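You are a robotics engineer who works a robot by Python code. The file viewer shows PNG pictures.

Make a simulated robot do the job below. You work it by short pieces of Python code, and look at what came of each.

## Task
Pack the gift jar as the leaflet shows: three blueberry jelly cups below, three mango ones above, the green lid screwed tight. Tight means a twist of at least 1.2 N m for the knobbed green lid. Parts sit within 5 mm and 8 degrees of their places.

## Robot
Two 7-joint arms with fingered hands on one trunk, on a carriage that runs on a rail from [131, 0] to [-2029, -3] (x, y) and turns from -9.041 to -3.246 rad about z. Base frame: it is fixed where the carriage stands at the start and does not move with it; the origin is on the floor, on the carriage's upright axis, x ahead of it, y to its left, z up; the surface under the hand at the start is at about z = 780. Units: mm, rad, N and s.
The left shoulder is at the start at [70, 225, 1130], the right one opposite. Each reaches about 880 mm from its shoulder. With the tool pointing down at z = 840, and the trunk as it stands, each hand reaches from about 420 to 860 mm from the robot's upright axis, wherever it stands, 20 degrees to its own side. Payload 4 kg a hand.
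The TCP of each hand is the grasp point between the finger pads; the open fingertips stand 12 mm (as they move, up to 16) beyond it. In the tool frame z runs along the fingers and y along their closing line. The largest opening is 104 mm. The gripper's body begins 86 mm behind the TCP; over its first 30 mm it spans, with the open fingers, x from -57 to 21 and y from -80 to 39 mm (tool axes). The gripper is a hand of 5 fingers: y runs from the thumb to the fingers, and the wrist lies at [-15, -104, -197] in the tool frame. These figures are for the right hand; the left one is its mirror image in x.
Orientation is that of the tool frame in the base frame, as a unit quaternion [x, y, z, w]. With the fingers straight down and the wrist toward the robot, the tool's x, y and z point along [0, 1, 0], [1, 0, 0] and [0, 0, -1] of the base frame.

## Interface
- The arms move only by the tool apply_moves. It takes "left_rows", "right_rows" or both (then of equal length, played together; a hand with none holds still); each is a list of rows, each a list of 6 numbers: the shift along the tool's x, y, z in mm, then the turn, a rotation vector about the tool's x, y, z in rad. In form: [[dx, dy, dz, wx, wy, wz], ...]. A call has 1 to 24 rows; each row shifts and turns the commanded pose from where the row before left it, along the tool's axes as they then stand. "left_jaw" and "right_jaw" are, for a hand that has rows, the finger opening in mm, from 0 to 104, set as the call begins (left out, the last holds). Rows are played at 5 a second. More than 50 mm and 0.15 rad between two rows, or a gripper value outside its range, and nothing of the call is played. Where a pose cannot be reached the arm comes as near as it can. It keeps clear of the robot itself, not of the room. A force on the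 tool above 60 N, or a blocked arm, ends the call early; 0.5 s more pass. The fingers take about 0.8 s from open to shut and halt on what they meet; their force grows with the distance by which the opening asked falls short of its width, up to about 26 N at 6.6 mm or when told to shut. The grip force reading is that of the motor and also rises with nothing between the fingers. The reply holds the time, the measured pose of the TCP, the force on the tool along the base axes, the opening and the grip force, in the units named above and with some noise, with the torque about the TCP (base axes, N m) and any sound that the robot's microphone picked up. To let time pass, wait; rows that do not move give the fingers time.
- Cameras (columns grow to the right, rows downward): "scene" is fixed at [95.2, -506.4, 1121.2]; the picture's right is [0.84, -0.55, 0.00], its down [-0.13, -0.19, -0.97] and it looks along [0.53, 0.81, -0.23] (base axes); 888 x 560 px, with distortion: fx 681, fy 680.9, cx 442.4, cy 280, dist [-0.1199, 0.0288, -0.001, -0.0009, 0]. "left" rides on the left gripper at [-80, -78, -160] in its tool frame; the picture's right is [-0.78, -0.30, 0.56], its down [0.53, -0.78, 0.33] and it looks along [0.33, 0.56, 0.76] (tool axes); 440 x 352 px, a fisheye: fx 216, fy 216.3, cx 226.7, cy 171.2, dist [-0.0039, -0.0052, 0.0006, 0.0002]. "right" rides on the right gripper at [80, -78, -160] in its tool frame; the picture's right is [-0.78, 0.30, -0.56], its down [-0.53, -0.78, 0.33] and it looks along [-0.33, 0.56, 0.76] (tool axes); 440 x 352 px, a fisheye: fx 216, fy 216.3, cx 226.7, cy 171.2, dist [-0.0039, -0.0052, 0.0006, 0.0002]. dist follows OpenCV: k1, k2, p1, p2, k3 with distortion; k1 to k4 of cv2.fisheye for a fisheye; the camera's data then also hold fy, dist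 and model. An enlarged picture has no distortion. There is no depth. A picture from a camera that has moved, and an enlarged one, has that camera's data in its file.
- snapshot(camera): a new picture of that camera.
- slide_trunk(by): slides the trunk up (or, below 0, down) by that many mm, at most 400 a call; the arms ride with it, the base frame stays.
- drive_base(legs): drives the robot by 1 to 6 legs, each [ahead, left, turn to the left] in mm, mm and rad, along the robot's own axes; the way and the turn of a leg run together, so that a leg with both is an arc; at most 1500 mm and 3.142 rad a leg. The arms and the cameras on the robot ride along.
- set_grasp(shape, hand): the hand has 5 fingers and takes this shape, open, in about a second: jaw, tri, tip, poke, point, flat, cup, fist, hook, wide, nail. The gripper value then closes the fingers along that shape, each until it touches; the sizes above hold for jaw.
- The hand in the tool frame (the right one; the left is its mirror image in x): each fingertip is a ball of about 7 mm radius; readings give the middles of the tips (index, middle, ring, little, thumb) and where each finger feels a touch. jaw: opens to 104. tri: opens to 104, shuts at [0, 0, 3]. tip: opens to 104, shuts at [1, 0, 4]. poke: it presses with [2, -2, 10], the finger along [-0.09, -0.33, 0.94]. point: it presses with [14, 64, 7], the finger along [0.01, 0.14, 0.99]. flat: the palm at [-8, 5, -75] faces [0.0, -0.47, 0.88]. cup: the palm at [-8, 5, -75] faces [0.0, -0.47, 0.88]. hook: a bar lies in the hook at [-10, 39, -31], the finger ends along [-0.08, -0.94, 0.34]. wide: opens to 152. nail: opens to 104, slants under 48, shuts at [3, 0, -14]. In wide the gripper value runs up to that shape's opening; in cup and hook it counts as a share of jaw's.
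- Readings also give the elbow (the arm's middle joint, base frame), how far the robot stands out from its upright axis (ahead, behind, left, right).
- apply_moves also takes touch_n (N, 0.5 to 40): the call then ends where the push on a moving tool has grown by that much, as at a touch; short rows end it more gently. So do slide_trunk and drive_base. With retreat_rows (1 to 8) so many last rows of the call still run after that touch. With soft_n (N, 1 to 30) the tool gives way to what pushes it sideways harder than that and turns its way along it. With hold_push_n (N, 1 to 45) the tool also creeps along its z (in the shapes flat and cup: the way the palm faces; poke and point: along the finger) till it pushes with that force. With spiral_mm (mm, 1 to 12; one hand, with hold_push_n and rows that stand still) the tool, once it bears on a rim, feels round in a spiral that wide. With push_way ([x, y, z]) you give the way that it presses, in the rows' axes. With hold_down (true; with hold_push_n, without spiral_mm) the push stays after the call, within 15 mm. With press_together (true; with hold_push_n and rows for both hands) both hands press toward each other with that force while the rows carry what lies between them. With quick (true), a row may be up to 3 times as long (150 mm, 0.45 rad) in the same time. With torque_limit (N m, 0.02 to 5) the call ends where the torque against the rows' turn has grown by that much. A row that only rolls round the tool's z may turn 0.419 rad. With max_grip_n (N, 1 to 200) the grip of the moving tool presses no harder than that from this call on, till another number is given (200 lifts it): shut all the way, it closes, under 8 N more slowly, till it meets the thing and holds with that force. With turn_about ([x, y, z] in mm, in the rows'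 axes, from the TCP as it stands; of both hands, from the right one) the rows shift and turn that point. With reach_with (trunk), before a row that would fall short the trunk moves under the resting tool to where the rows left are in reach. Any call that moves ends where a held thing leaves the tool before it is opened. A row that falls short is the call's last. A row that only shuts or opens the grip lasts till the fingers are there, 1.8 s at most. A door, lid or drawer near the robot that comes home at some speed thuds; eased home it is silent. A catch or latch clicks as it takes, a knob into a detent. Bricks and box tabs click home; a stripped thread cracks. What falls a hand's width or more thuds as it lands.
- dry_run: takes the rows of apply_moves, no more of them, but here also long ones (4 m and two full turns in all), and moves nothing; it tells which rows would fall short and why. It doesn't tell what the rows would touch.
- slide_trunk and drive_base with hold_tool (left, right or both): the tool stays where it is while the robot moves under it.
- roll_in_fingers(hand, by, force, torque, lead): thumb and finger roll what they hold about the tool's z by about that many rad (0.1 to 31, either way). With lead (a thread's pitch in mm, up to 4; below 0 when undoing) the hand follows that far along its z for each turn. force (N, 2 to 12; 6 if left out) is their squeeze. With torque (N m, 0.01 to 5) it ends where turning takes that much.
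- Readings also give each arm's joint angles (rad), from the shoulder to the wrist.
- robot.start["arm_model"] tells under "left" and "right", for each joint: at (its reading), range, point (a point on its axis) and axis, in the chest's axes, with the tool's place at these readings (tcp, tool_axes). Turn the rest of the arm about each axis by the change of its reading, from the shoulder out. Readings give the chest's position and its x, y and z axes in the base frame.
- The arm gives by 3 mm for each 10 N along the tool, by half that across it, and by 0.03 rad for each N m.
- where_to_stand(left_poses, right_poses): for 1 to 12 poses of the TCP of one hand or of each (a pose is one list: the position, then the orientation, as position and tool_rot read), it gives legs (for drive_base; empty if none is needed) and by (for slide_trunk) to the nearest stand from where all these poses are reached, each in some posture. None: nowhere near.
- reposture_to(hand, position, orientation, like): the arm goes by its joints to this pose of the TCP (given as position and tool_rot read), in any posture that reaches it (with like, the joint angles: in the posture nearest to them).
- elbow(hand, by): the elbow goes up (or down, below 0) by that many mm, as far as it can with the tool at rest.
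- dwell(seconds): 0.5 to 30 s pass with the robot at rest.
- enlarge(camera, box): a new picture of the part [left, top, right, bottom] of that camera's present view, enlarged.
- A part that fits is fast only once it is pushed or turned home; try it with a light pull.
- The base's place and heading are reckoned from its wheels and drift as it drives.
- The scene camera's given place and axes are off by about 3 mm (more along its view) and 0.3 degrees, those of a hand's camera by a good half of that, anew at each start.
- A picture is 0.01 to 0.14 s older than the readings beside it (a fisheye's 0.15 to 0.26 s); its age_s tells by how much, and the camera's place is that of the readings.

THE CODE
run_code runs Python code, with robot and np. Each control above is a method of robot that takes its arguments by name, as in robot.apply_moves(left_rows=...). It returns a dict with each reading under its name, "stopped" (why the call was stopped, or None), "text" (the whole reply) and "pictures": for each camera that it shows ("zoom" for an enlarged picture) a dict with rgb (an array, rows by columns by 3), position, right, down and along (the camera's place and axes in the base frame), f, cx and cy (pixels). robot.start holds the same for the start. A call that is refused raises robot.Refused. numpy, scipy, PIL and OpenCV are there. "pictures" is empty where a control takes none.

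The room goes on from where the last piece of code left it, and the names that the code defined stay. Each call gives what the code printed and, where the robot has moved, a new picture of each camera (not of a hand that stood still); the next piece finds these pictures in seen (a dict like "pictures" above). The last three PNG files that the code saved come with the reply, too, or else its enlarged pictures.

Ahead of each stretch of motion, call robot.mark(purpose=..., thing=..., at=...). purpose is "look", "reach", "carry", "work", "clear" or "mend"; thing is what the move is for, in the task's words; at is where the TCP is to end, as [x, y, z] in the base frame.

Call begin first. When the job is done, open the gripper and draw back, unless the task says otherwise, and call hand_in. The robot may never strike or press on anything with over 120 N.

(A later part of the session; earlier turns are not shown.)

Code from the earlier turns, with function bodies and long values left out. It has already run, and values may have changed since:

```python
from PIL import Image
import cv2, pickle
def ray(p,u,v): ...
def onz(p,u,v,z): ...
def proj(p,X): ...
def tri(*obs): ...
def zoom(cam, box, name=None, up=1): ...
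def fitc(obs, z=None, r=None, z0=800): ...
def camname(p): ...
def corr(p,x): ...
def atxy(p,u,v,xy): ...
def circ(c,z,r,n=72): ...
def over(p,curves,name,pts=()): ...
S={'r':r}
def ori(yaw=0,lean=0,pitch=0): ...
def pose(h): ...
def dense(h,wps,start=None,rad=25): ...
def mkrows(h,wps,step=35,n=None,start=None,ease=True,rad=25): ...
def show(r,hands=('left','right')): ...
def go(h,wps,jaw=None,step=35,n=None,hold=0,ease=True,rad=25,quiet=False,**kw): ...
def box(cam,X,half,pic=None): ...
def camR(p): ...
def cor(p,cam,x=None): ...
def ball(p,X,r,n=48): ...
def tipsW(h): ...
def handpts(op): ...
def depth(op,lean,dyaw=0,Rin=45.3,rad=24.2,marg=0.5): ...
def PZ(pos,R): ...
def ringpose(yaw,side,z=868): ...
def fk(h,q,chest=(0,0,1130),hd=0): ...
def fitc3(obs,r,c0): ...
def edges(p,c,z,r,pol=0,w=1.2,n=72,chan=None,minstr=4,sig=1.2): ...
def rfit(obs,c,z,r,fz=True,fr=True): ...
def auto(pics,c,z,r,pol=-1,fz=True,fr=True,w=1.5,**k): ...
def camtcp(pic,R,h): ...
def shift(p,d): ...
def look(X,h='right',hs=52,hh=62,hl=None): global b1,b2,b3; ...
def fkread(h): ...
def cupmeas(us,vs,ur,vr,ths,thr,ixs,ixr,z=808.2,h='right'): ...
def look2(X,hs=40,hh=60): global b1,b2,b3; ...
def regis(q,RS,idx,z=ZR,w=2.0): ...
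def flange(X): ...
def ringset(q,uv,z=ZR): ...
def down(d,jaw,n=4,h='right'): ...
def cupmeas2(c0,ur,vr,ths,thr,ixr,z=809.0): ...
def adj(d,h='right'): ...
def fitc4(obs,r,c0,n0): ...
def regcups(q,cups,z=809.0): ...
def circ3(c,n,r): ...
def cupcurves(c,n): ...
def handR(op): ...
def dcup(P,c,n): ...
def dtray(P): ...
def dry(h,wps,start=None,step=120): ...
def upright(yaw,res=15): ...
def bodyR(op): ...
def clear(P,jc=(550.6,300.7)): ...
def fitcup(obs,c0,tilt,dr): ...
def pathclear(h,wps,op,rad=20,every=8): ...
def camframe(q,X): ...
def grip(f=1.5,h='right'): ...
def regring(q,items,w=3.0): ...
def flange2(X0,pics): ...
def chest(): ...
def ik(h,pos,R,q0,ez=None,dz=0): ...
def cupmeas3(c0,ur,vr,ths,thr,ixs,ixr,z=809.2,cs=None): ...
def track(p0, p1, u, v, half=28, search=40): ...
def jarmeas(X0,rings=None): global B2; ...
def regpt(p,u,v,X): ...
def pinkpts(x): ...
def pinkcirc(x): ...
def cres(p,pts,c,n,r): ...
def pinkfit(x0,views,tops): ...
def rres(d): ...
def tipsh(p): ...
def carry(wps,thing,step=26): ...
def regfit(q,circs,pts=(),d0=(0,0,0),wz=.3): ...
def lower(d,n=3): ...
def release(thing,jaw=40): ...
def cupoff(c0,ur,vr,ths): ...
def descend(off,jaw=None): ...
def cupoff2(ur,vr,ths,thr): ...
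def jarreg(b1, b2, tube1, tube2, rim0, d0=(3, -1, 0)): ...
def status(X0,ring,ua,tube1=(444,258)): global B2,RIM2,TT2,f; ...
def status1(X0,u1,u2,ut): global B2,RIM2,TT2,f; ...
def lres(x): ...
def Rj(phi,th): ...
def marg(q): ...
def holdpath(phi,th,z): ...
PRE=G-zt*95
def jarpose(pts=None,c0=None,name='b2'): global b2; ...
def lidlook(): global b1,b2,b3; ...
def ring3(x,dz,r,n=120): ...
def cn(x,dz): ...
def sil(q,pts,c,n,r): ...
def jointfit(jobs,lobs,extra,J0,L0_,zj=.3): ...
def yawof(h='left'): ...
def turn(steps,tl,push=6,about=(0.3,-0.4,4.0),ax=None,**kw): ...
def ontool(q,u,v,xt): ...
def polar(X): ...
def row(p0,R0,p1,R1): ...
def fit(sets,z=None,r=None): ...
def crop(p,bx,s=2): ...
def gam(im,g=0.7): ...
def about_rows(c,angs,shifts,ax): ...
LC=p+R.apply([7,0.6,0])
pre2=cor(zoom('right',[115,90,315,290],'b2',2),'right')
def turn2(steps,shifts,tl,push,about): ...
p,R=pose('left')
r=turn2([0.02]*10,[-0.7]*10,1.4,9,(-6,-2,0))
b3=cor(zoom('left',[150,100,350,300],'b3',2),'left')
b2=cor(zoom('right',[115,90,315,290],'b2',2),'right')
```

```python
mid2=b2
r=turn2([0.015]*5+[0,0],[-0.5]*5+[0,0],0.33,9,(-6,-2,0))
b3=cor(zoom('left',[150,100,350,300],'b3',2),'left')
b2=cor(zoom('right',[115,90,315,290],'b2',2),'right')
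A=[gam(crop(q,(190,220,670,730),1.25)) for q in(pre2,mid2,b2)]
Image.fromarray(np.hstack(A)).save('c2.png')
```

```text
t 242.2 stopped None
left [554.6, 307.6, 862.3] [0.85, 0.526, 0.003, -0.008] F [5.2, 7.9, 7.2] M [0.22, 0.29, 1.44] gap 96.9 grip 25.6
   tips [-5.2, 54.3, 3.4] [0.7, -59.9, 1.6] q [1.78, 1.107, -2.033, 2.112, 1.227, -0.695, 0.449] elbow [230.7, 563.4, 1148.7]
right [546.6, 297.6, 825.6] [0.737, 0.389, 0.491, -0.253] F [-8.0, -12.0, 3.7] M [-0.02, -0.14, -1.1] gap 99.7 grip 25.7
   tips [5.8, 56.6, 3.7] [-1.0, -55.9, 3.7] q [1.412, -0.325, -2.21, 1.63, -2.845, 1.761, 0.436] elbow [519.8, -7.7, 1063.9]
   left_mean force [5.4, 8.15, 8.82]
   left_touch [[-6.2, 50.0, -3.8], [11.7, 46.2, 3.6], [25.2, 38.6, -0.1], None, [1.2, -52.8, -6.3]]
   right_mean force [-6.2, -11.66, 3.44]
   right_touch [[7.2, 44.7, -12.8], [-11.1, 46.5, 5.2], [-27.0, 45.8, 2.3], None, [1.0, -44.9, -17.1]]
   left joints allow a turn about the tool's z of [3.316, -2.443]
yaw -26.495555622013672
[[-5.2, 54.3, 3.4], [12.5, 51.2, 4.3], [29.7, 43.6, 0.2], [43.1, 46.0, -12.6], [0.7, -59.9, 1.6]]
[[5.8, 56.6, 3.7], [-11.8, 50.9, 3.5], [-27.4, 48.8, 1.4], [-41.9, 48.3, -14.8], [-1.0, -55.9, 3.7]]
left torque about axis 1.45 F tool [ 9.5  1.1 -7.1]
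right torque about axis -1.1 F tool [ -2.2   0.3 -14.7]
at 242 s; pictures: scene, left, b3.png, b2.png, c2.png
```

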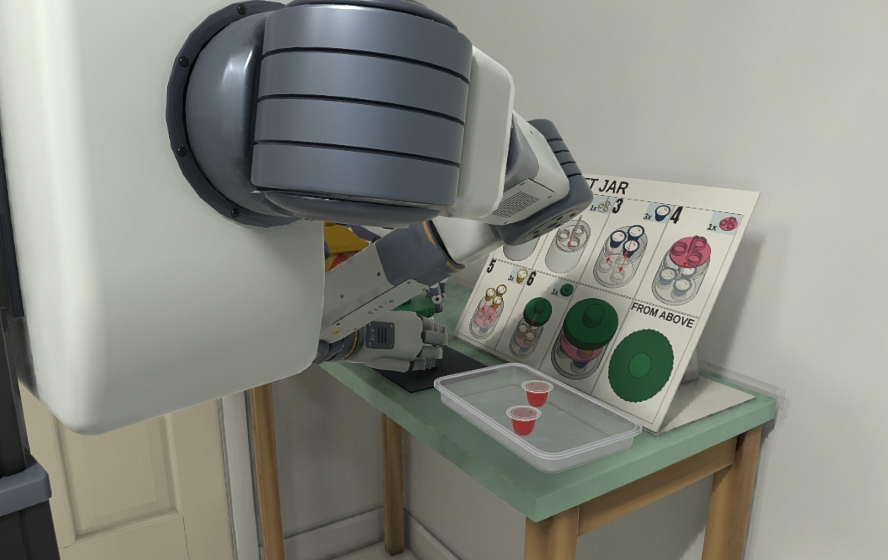

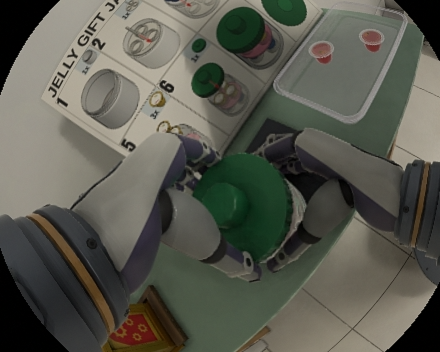

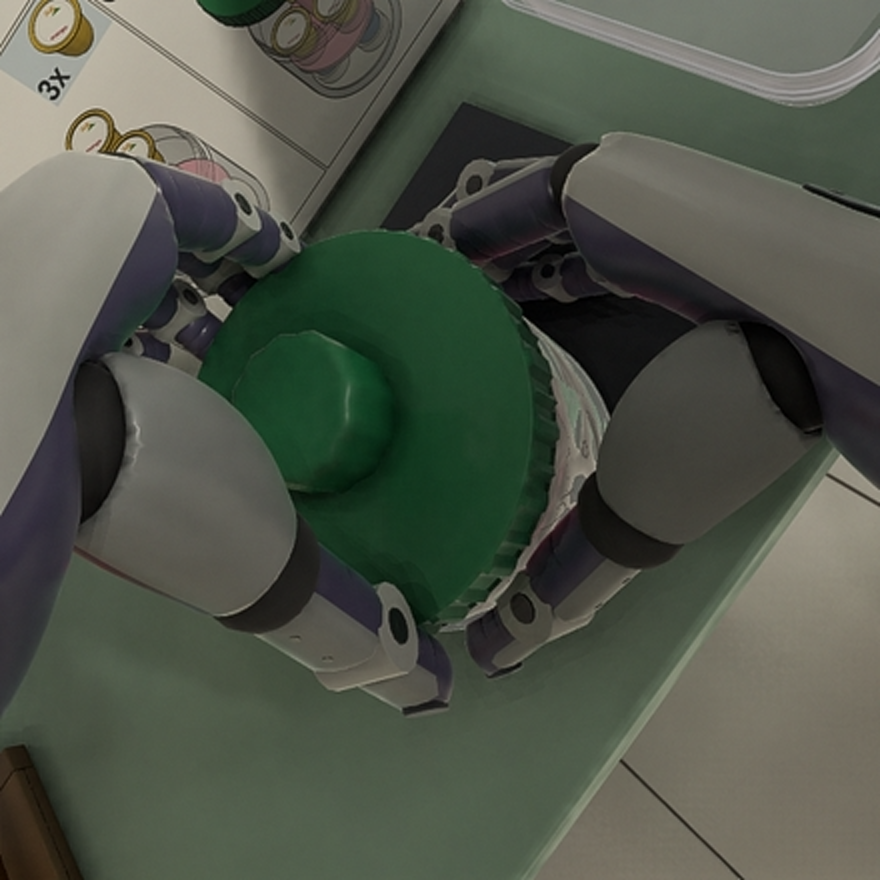

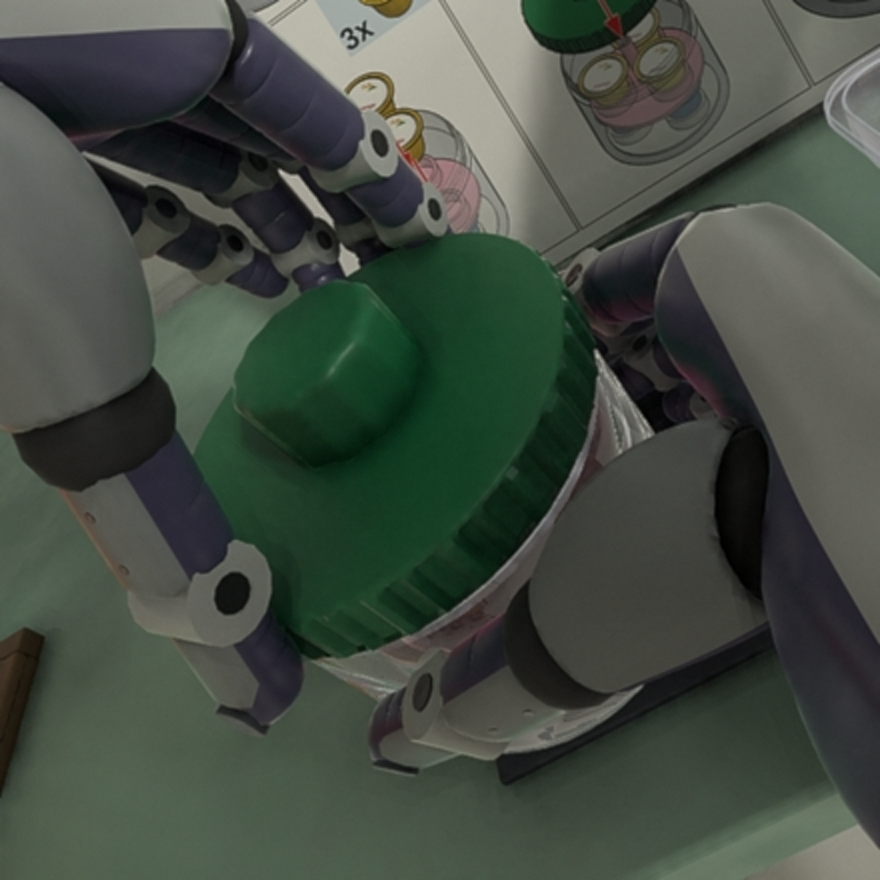

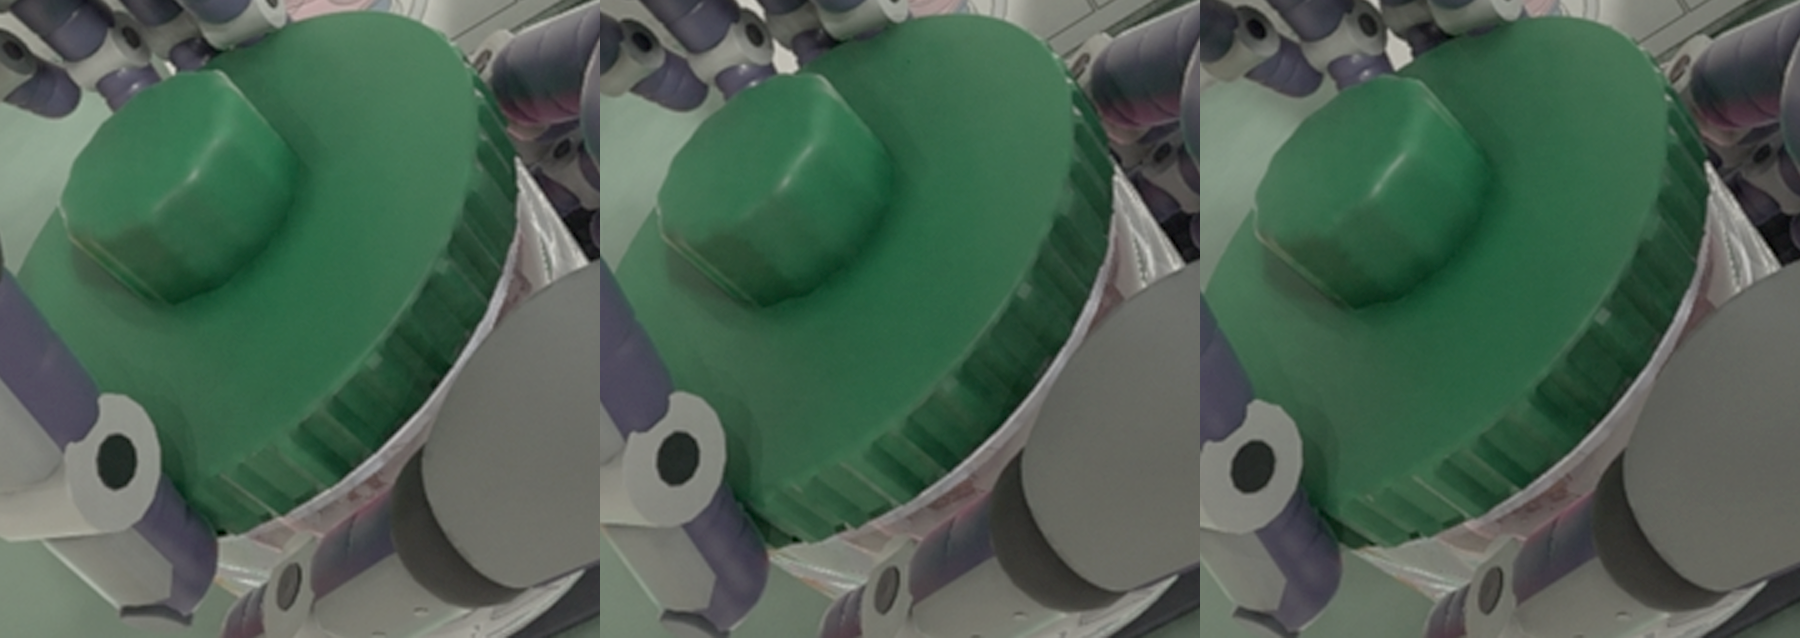

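```python
r=turn2([0.013]*3+[0,0],[-0.3]*3+[0,0],0.2,9,(-6,-2,0))
b4=cor(zoom('right',[115,90,315,290],'b2',2),'right')
A=[gam(crop(q,(190,220,670,730),1.25)) for q in(mid2,b2,b4)]
Image.fromarray(np.hstack(A)).save('c2.png')
print(r['text'])
```

```text
t 243.9 stopped None
left [555.1, 307.4, 862.1] [0.862, 0.507, 0.007, -0.009] F [8.2, 11.7, 9.0] M [0.26, 0.29, 1.05] gap 96.7 grip 26.4
   tips [-3.9, 53.0, 3.8] [4.2, -60.0, 1.3] q [1.78, 1.105, -2.033, 2.103, 1.26, -0.681, 0.377] elbow [230.7, 563.4, 1148.7]
right [545.5, 296.4, 824.0] [0.735, 0.392, 0.492, -0.253] F [-7.7, -14.2, 2.3] M [-0.03, -0.24, -1.0] gap 93.9 grip 25.9
   tips [5.2, 55.4, 3.8] [-1.0, -55.4, 2.4] q [1.414, -0.325, -2.213, 1.634, -2.847, 1.763, 0.436] elbow [519.8, -7.7, 1063.9]
   left_mean force [7.57, 10.86, 8.82]
   left_touch [[-5.2, 48.9, -4.9], [11.9, 47.0, 3.6], [26.1, 40.6, -0.2], None, [3.3, -53.2, -6.4]]
   right_mean force [-7.74, -13.61, 2.89]
   right_touch [[7.1, 43.9, -12.7], [-11.1, 45.8, 5.1], [-27.4, 43.3, 1.5], None, [-0.4, -47.9, -3.5]]
   left joints allow a turn about the tool's z of [3.316, -2.443]
yaw -29.069610246048597
[[-3.9, 53.0, 3.8], [12.5, 51.2, 4.3], [29.7, 43.6, 0.2], [43.1, 46.0, -12.6], [4.2, -60.0, 1.3]]
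[[5.2, 55.4, 3.8], [-12.6, 50.3, 3.2], [-26.8, 48.8, 0.4], [-41.9, 48.3, -14.8], [-1.0, -55.4, 2.4]]
left torque about axis 1.07 F tool [14.4  1.4 -8.7]
right torque about axis -0.98 F tool [ -4.1   1.7 -15.7]
time_s: 243.9
left_position: [555.1, 307.4, 862.1]
left_tool_rot: [0.862, 0.507, 0.007, -0.009]
left_contact_force: [8.2, 11.7, 9.0]
left_mean force: [7.57, 10.86, 8.82]
left_moment: [0.26, 0.29, 1.05]
left_finger_gap: 96.7
left_gripper_force: 26.4
left_shape: wide
left_fingertips: [[-3.9, 53.0, 3.8], [12.5, 51.2, 4.3], [29.7, 43.6, 0.2], [43.1, 46.0, -12.6], [4.2, -60.0, 1.3]]
left_touch: [[-5.2, 48.9, -4.9], [11.9, 47.0, 3.6], [26.1, 40.6, -0.2], -, [3.3, -53.2, -6.4]]
left_joint angles: [1.78, 1.105, -2.033, 2.103, 1.26, -0.681, 0.377]
left_elbow: [230.7, 563.4, 1148.7]
right_position: [545.5, 296.4, 824.0]
right_tool_rot: [0.735, 0.392, 0.492, -0.253]
right_contact_force: [-7.7, -14.2, 2.3]
right_mean force: [-7.74, -13.61, 2.89]
right_moment: [-0.03, -0.24, -1.0]
right_finger_gap: 93.9
right_gripper_force: 25.9
right_shape: wide
right_fingertips: [[5.2, 55.4, 3.8], [-12.6, 50.3, 3.2], [-26.8, 48.8, 0.4], [-41.9, 48.3, -14.8], [-1.0, -55.4, 2.4]]
right_touch: [[7.1, 43.9, -12.7], [-11.1, 45.8, 5.1], [-27.4, 43.3, 1.5], -, [-0.4, -47.9, -3.5]]
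right_joint angles: [1.414, -0.325, -2.213, 1.634, -2.847, 1.763, 0.436]
right_elbow: [519.8, -7.7, 1063.9]
left joints allow a turn about the tool's z of: [3.316, -2.443]
trunk travel left (down, up): [-618.0, 322.0]
robot x, y, heading: [125.2, 1.0, 0.239]
stands out: [564.0, 2336.0, 680.0, 295.0]
chest position: [121.7, -1.7, 1123.4]
chest axes: [[0.9717, 0.2363, 0.0013], [-0.2363, 0.9717, 0.0007], [-0.0011, -0.001, 1.0]]
at 244 s; pictures: scene, right, b2.png, c2.png
```

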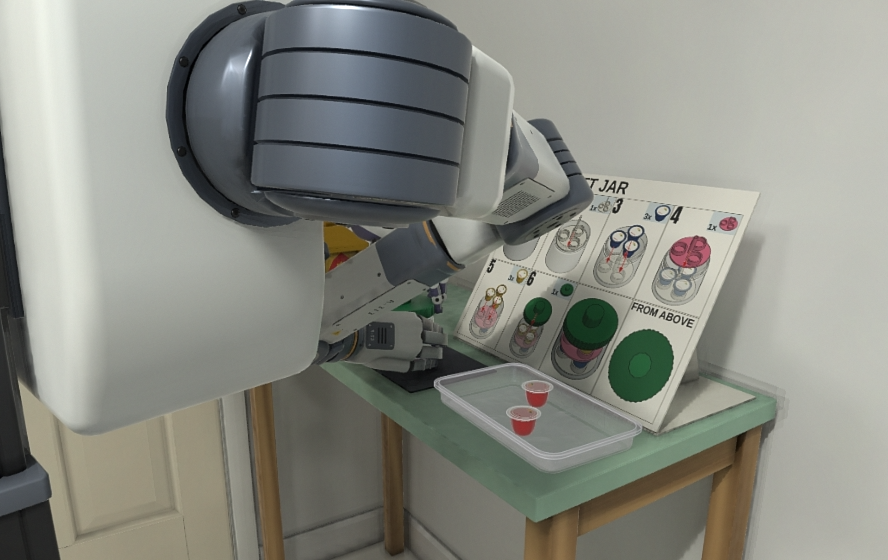

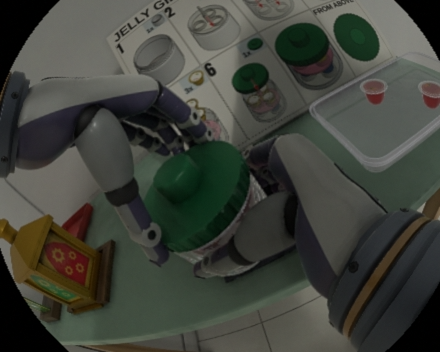

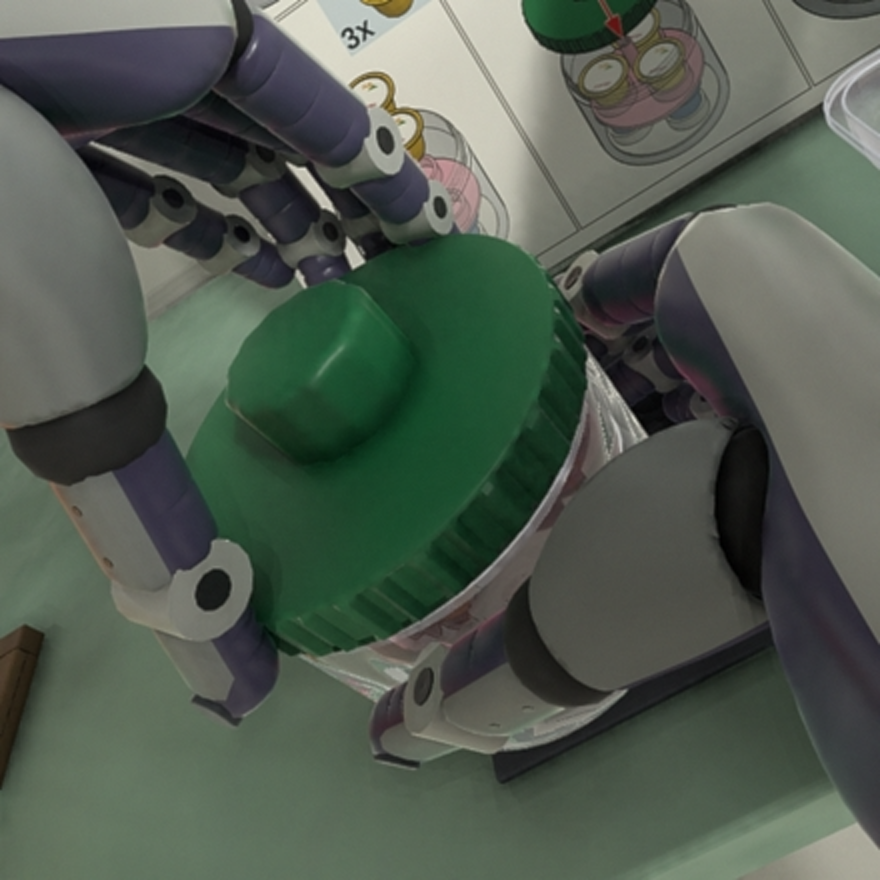

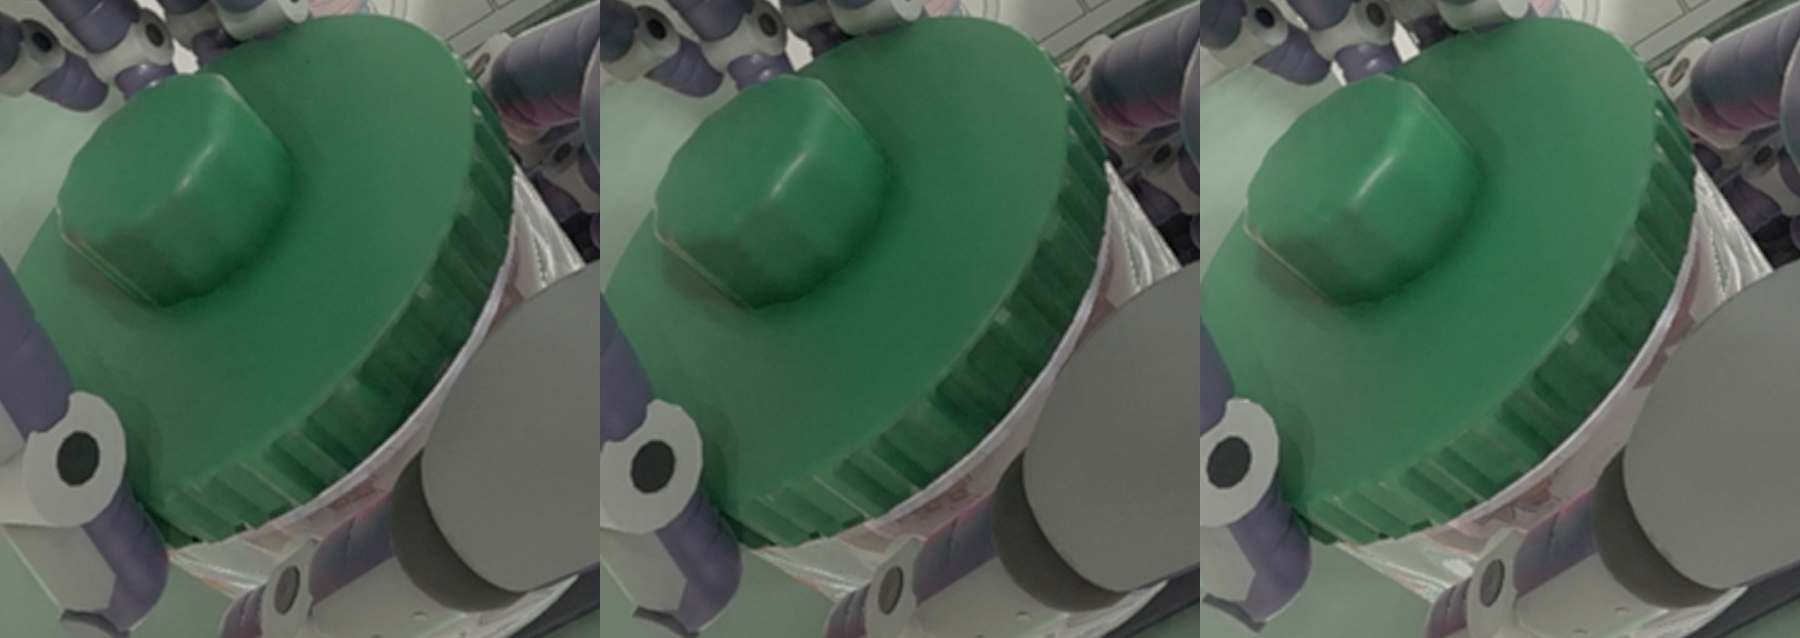

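```python
p,R=pose('left'); ax=R.inv().apply([0,0,-1.]); pr,Rr_=pose('right')
robot.mark(purpose='clear',thing='green lid and jar',at=[float(v) for v in p+[0,0,2]])
lrows=about_rows([-5,-2,0],[-0.027]*3+[0],[(1.5,0,-0.8)]*3+[(0,0,0)],ax)
a=np.radians(60); d=Rr_.inv().apply(-2.1*np.array([np.cos(a),np.sin(a),-0.1]))
rrows=[[float(v) for v in d]+[0,0,0]]*3+[[0.]*6]
r=robot.apply_moves(left_rows=lrows,right_rows=rrows); S['r']=r; show(r); print(yawof())
print(PRE)
print({k:v for k,v in robot.start.items() if k.endswith('position') or k.endswith('tool_rot')})
```

```text
t 245.2 stopped None
left [554.6, 308.8, 861.9] [0.848, 0.531, 0.005, -0.007] F [3.9, 6.6, 6.4] M [0.18, 0.31, 0.34] gap 93.9 grip 25.8
   tips [-6.0, 51.8, 4.1] [2.6, -61.0, 1.0] q [1.773, 1.11, -2.023, 2.115, 1.211, -0.702, 0.468] elbow [230.5, 563.1, 1150.7]
right [544.7, 295.8, 824.3] [0.732, 0.396, 0.489, -0.261] F [-3.9, -3.4, 0.7] M [-0.02, -0.1, -0.4] gap 94.0 grip 26.3
   tips [6.0, 53.7, 4.0] [-1.0, -55.4, 2.4] q [1.421, -0.314, -2.217, 1.651, -2.859, 1.752, 0.44] elbow [520.2, -12.8, 1061.7]
   left_touch [[-6.7, 48.6, -4.6], [11.3, 45.8, 4.2], [25.0, 38.5, 0.6], None, [1.9, -53.5, -5.3]]
   right_touch [[7.4, 43.6, -12.4], [-10.7, 44.9, 5.0], [-26.3, 44.3, 1.5], None, [0.2, -47.4, -2.6]]
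   left joints allow a turn about the tool's z of [3.316, -2.443]
   right joints allow a turn about the tool's z of [4.538, 0.0]
-25.88912671428904
[502.96 223.04 861.12]
{'left_position': [498.6, 392.1, 1035.5], 'left_tool_rot': [0.707, 0.707, 0.0, 0.0], 'right_position': [583.7, -71.0, 1119.9], 'right_tool_rot': [0.707, 0.707, 0.0, 0.0], 'chest position': [0.3, -0.9, 1130.1]}
at 245 s; pictures: scene, left
```

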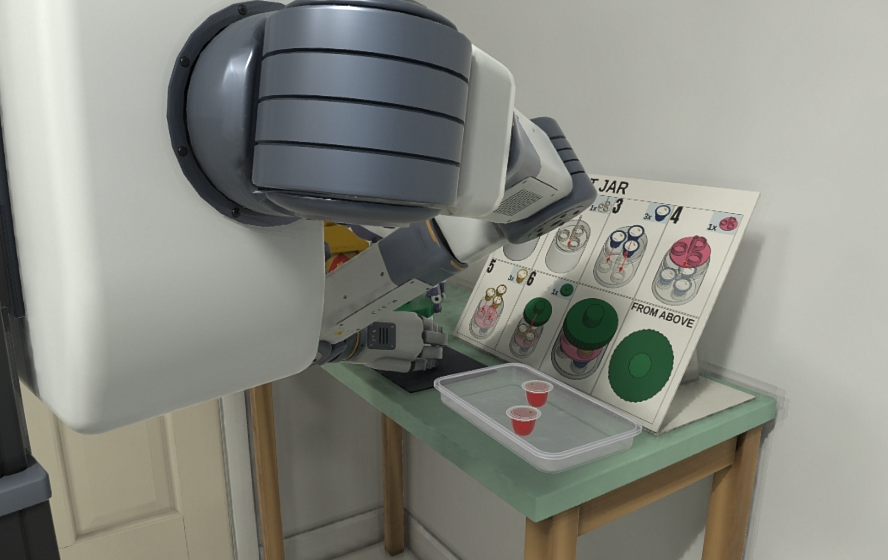

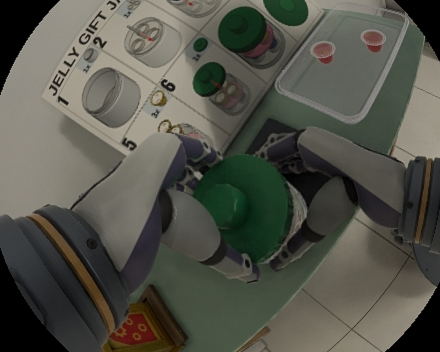

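```python
p,R=pose('left')
LP=np.array([505.,385.,985.])
wl=[(p+[0,0,55],R),(LP,ori(-10,0,0))]
dry('left',wl)
pr,Rr_=pose('right')
back=pr-Rr_.apply([0,0,85])
for RP,RO in (([520,110,990],Rj(35,50)),([500,120,990],Rj(45,40)),([510,90,980],Rj(30,55))):
    wr=[(back,Rr_),(np.array(RP,float),RO)]
    dry('right',wr)
    try: print(pathclear('right',wr,130))
    except Exception as e: print(e)
robot.mark(purpose='clear',thing='green lid',at=[float(v) for v in LP])
rows=[[0.]*6]*2+mkrows('left',wl,step=28,rad=25)+[[0.]*6]
r=robot.apply_moves(left_rows=rows,left_jaw=130); S['r']=r; show(r)
```

```text
2 rows: every row is in reach
left 
3 rows: every row is in reach
right 
{'jar': (0.0, 0.0), 'table': (14.2, 0.0), 'tray': (9.1, 0.09), 'leaflet': (69.6, 0.0)}
3 rows: every row is in reach
right 
{'jar': (0.0, 0.0), 'table': (14.2, 0.0), 'tray': (9.1, 0.09), 'leaflet': (69.6, 0.0)}
3 rows: every row is in reach
right 
{'jar': (0.0, 0.0), 'table': (14.2, 0.0), 'tray': (9.1, 0.08), 'leaflet': (69.6, 0.0)}
t 249.9 stopped None
left [503.1, 384.7, 979.7] [0.773, 0.634, -0.004, 0.005] F [0.3, 0.7, 0.2] M [-0.01, 0.0, 0.01] gap 130.7 grip 0.0
   tips [-6.0, 70.5, -4.5] [0.5, -73.1, -5.7] q [2.005, 1.421, -1.85, 2.222, 1.475, -1.044, 0.421] elbow [123.6, 576.7, 1150.4]
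right [544.6, 296.9, 824.6] [0.729, 0.401, 0.487, -0.265] F [0.0, -0.4, 0.3] M [0.0, -0.04, 0.0] gap 94.3 grip 26.5
   tips [6.0, 53.7, 4.0] [-1.0, -55.4, 2.4] q [1.426, -0.311, -2.22, 1.658, -2.866, 1.737, 0.44] elbow [520.2, -11.6, 1062.5]
   right_touch [[7.7, 43.2, -10.6], [-10.4, 44.9, 5.4], [-25.4, 42.9, 3.0], None, [-0.2, -48.6, -3.1]]
   left joints allow a turn about the tool's z of [3.491, -2.443]
at 250 s; pictures: scene, left
```

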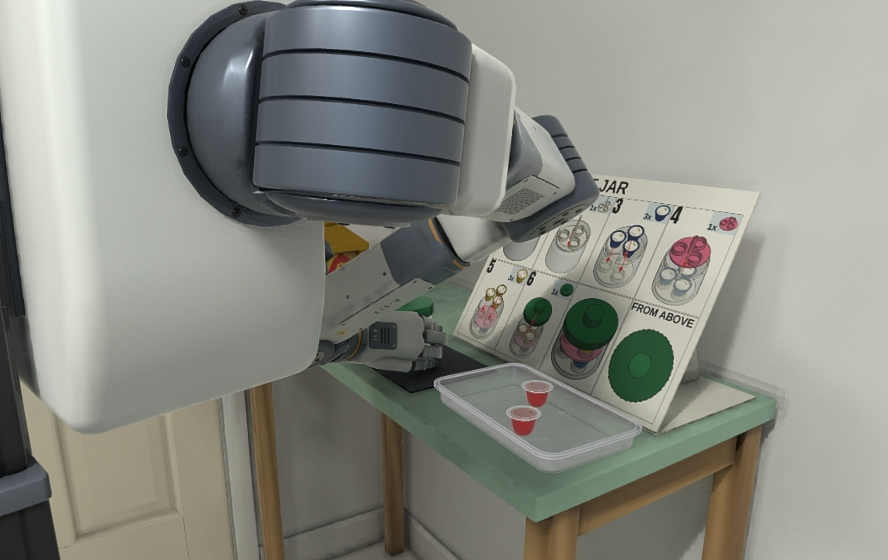

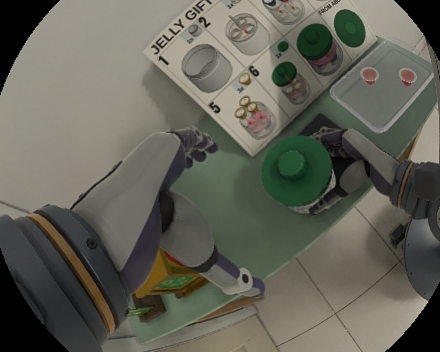

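```python
pr,Rr_=pose('right')
back=pr-Rr_.apply([0,0,80])
RP=np.array([515.,100.,990.]); RO=Rj(33,52)
wr=[(back,Rr_),(RP,RO)]
robot.mark(purpose='clear',thing='jar',at=[float(v) for v in RP])
rows=[[0.]*6]*2+mkrows('right',wr,step=28,rad=25)+[[0.]*6]*2
print(len(rows))
r=robot.apply_moves(right_rows=rows,right_jaw=132); S['r']=r; show(r)
b1=cor(zoom('scene',box('scene',[550,304,833],70),'b1'),'scene')
```

```text
15
t 253.9 stopped None
left [503.2, 385.0, 980.0] [0.774, 0.634, -0.005, 0.005] F [-0.6, 0.5, 0.3] M [-0.02, 0.03, 0.03] gap 130.7 grip 0.1
   tips [-6.0, 70.5, -4.5] [0.5, -73.1, -5.7] q [2.073, 1.417, -1.929, 2.222, 1.477, -1.03, 0.421] elbow [124.5, 577.6, 1152.4]
right [515.6, 101.0, 990.5] [0.907, 0.269, 0.309, -0.093] F [-0.7, 0.7, -1.0] M [-0.03, 0.0, 0.0] gap 132.1 grip 0.1
   tips [6.6, 72.4, -5.4] [0.0, -74.1, -6.8] q [1.97, 0.002, -1.766, 2.204, -1.742, 1.984, 0.428] elbow [546.0, -108.8, 1254.4]
   left_mean force [-0.05, 0.23, 0.11]
   right_mean force [-0.38, -0.01, 0.13]
   right joints allow a turn about the tool's z of [3.665, -1.047]
at 254 s; pictures: scene, right, b1.png
```

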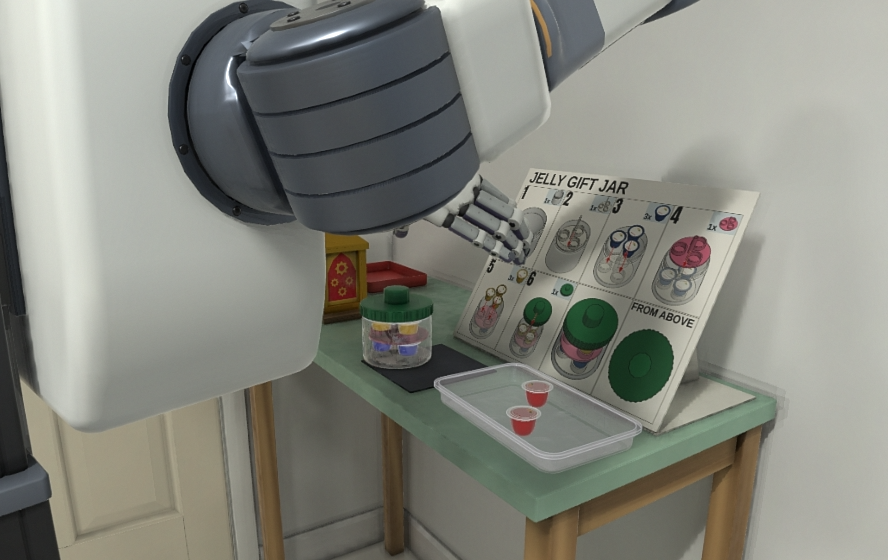

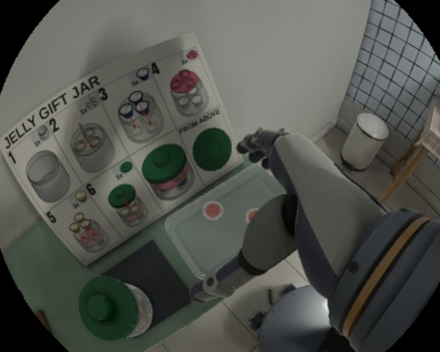

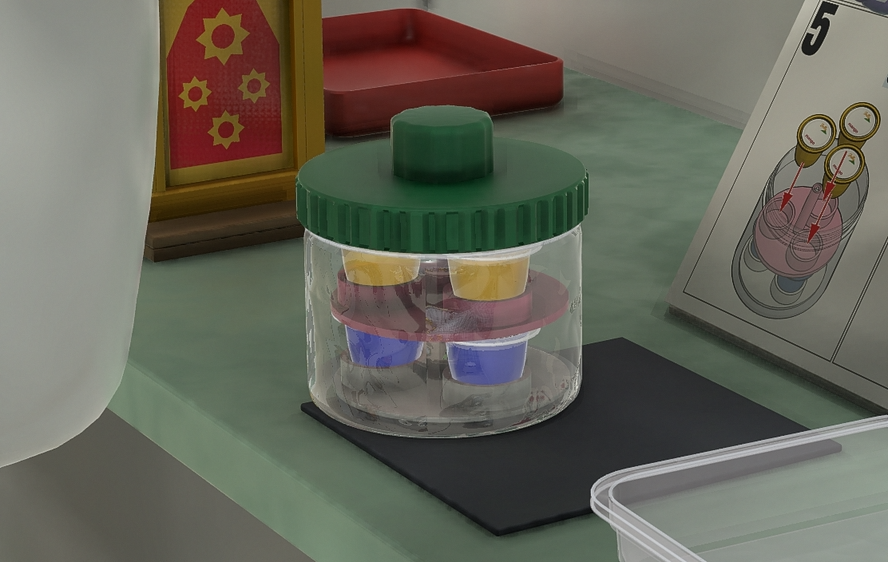

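```python
s0=robot.start['pictures']['scene']['rgb']; s1=robot.snapshot(camera='scene')['pictures']['scene']['rgb']
def cr(im): return cv2.resize(im[150:490,300:790],None,fx=1.8,fy=1.8,interpolation=cv2.INTER_CUBIC)
Image.fromarray(np.hstack([cr(s0),cr(s1)])).save('cmp.png')
f1=cor(zoom('scene',box('scene',[550,304,832],38),'f1'),'scene')
f2=cor(zoom('right',[65,260,165,360-8],'f2',2),'right')
```

```text
at 254 s; pictures: cmp.png, f1.png, f2.png
```

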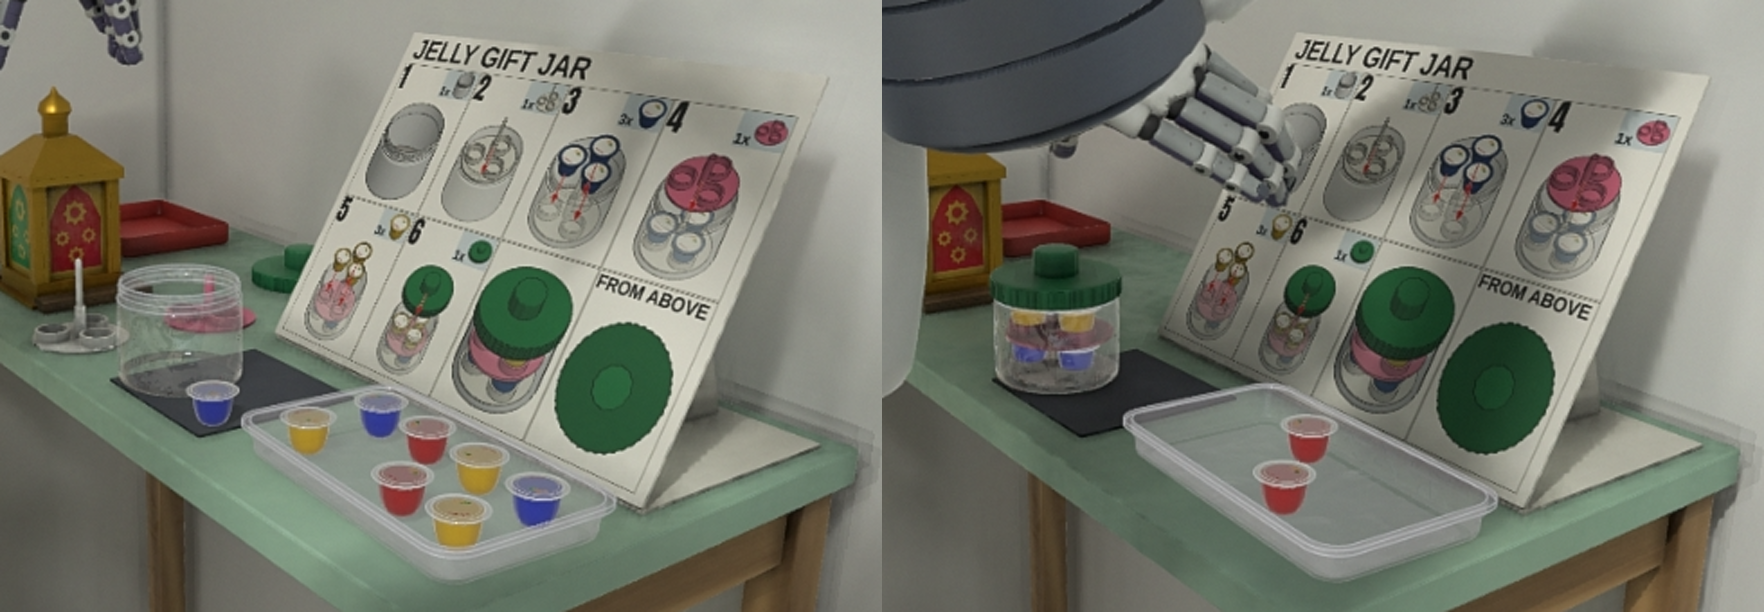

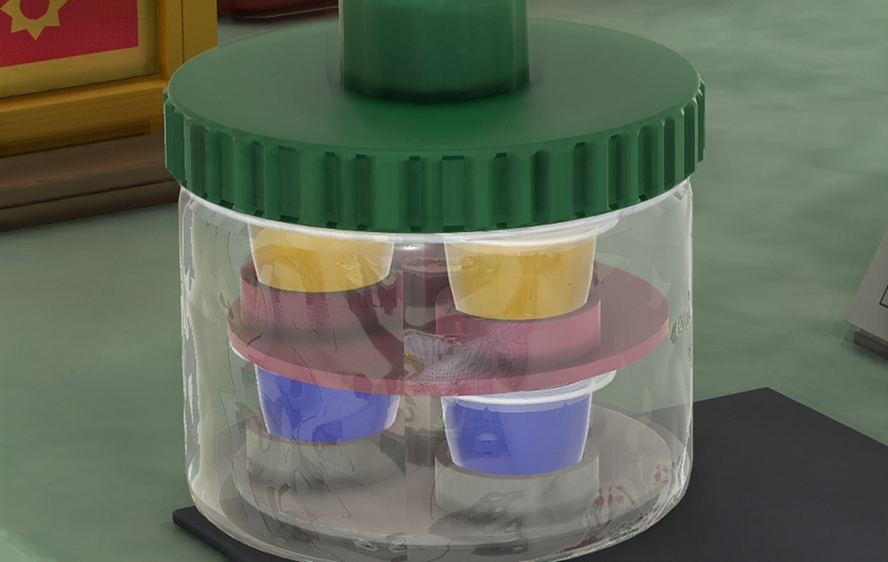

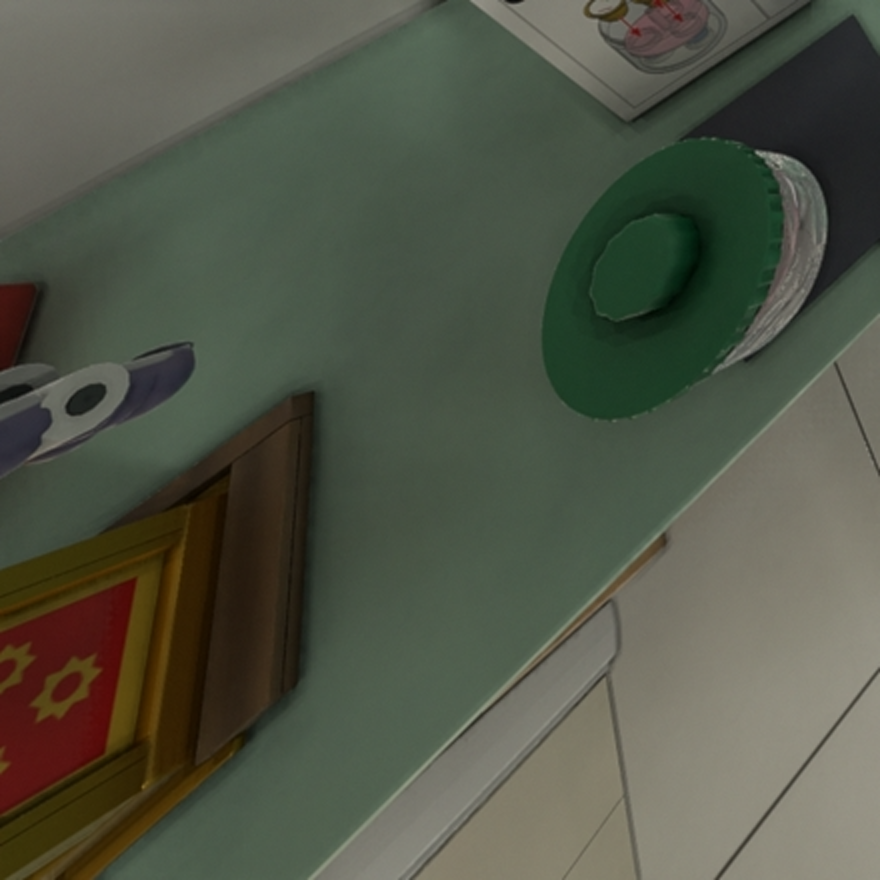

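Request:
hand_in()

```text
Handed in.
```

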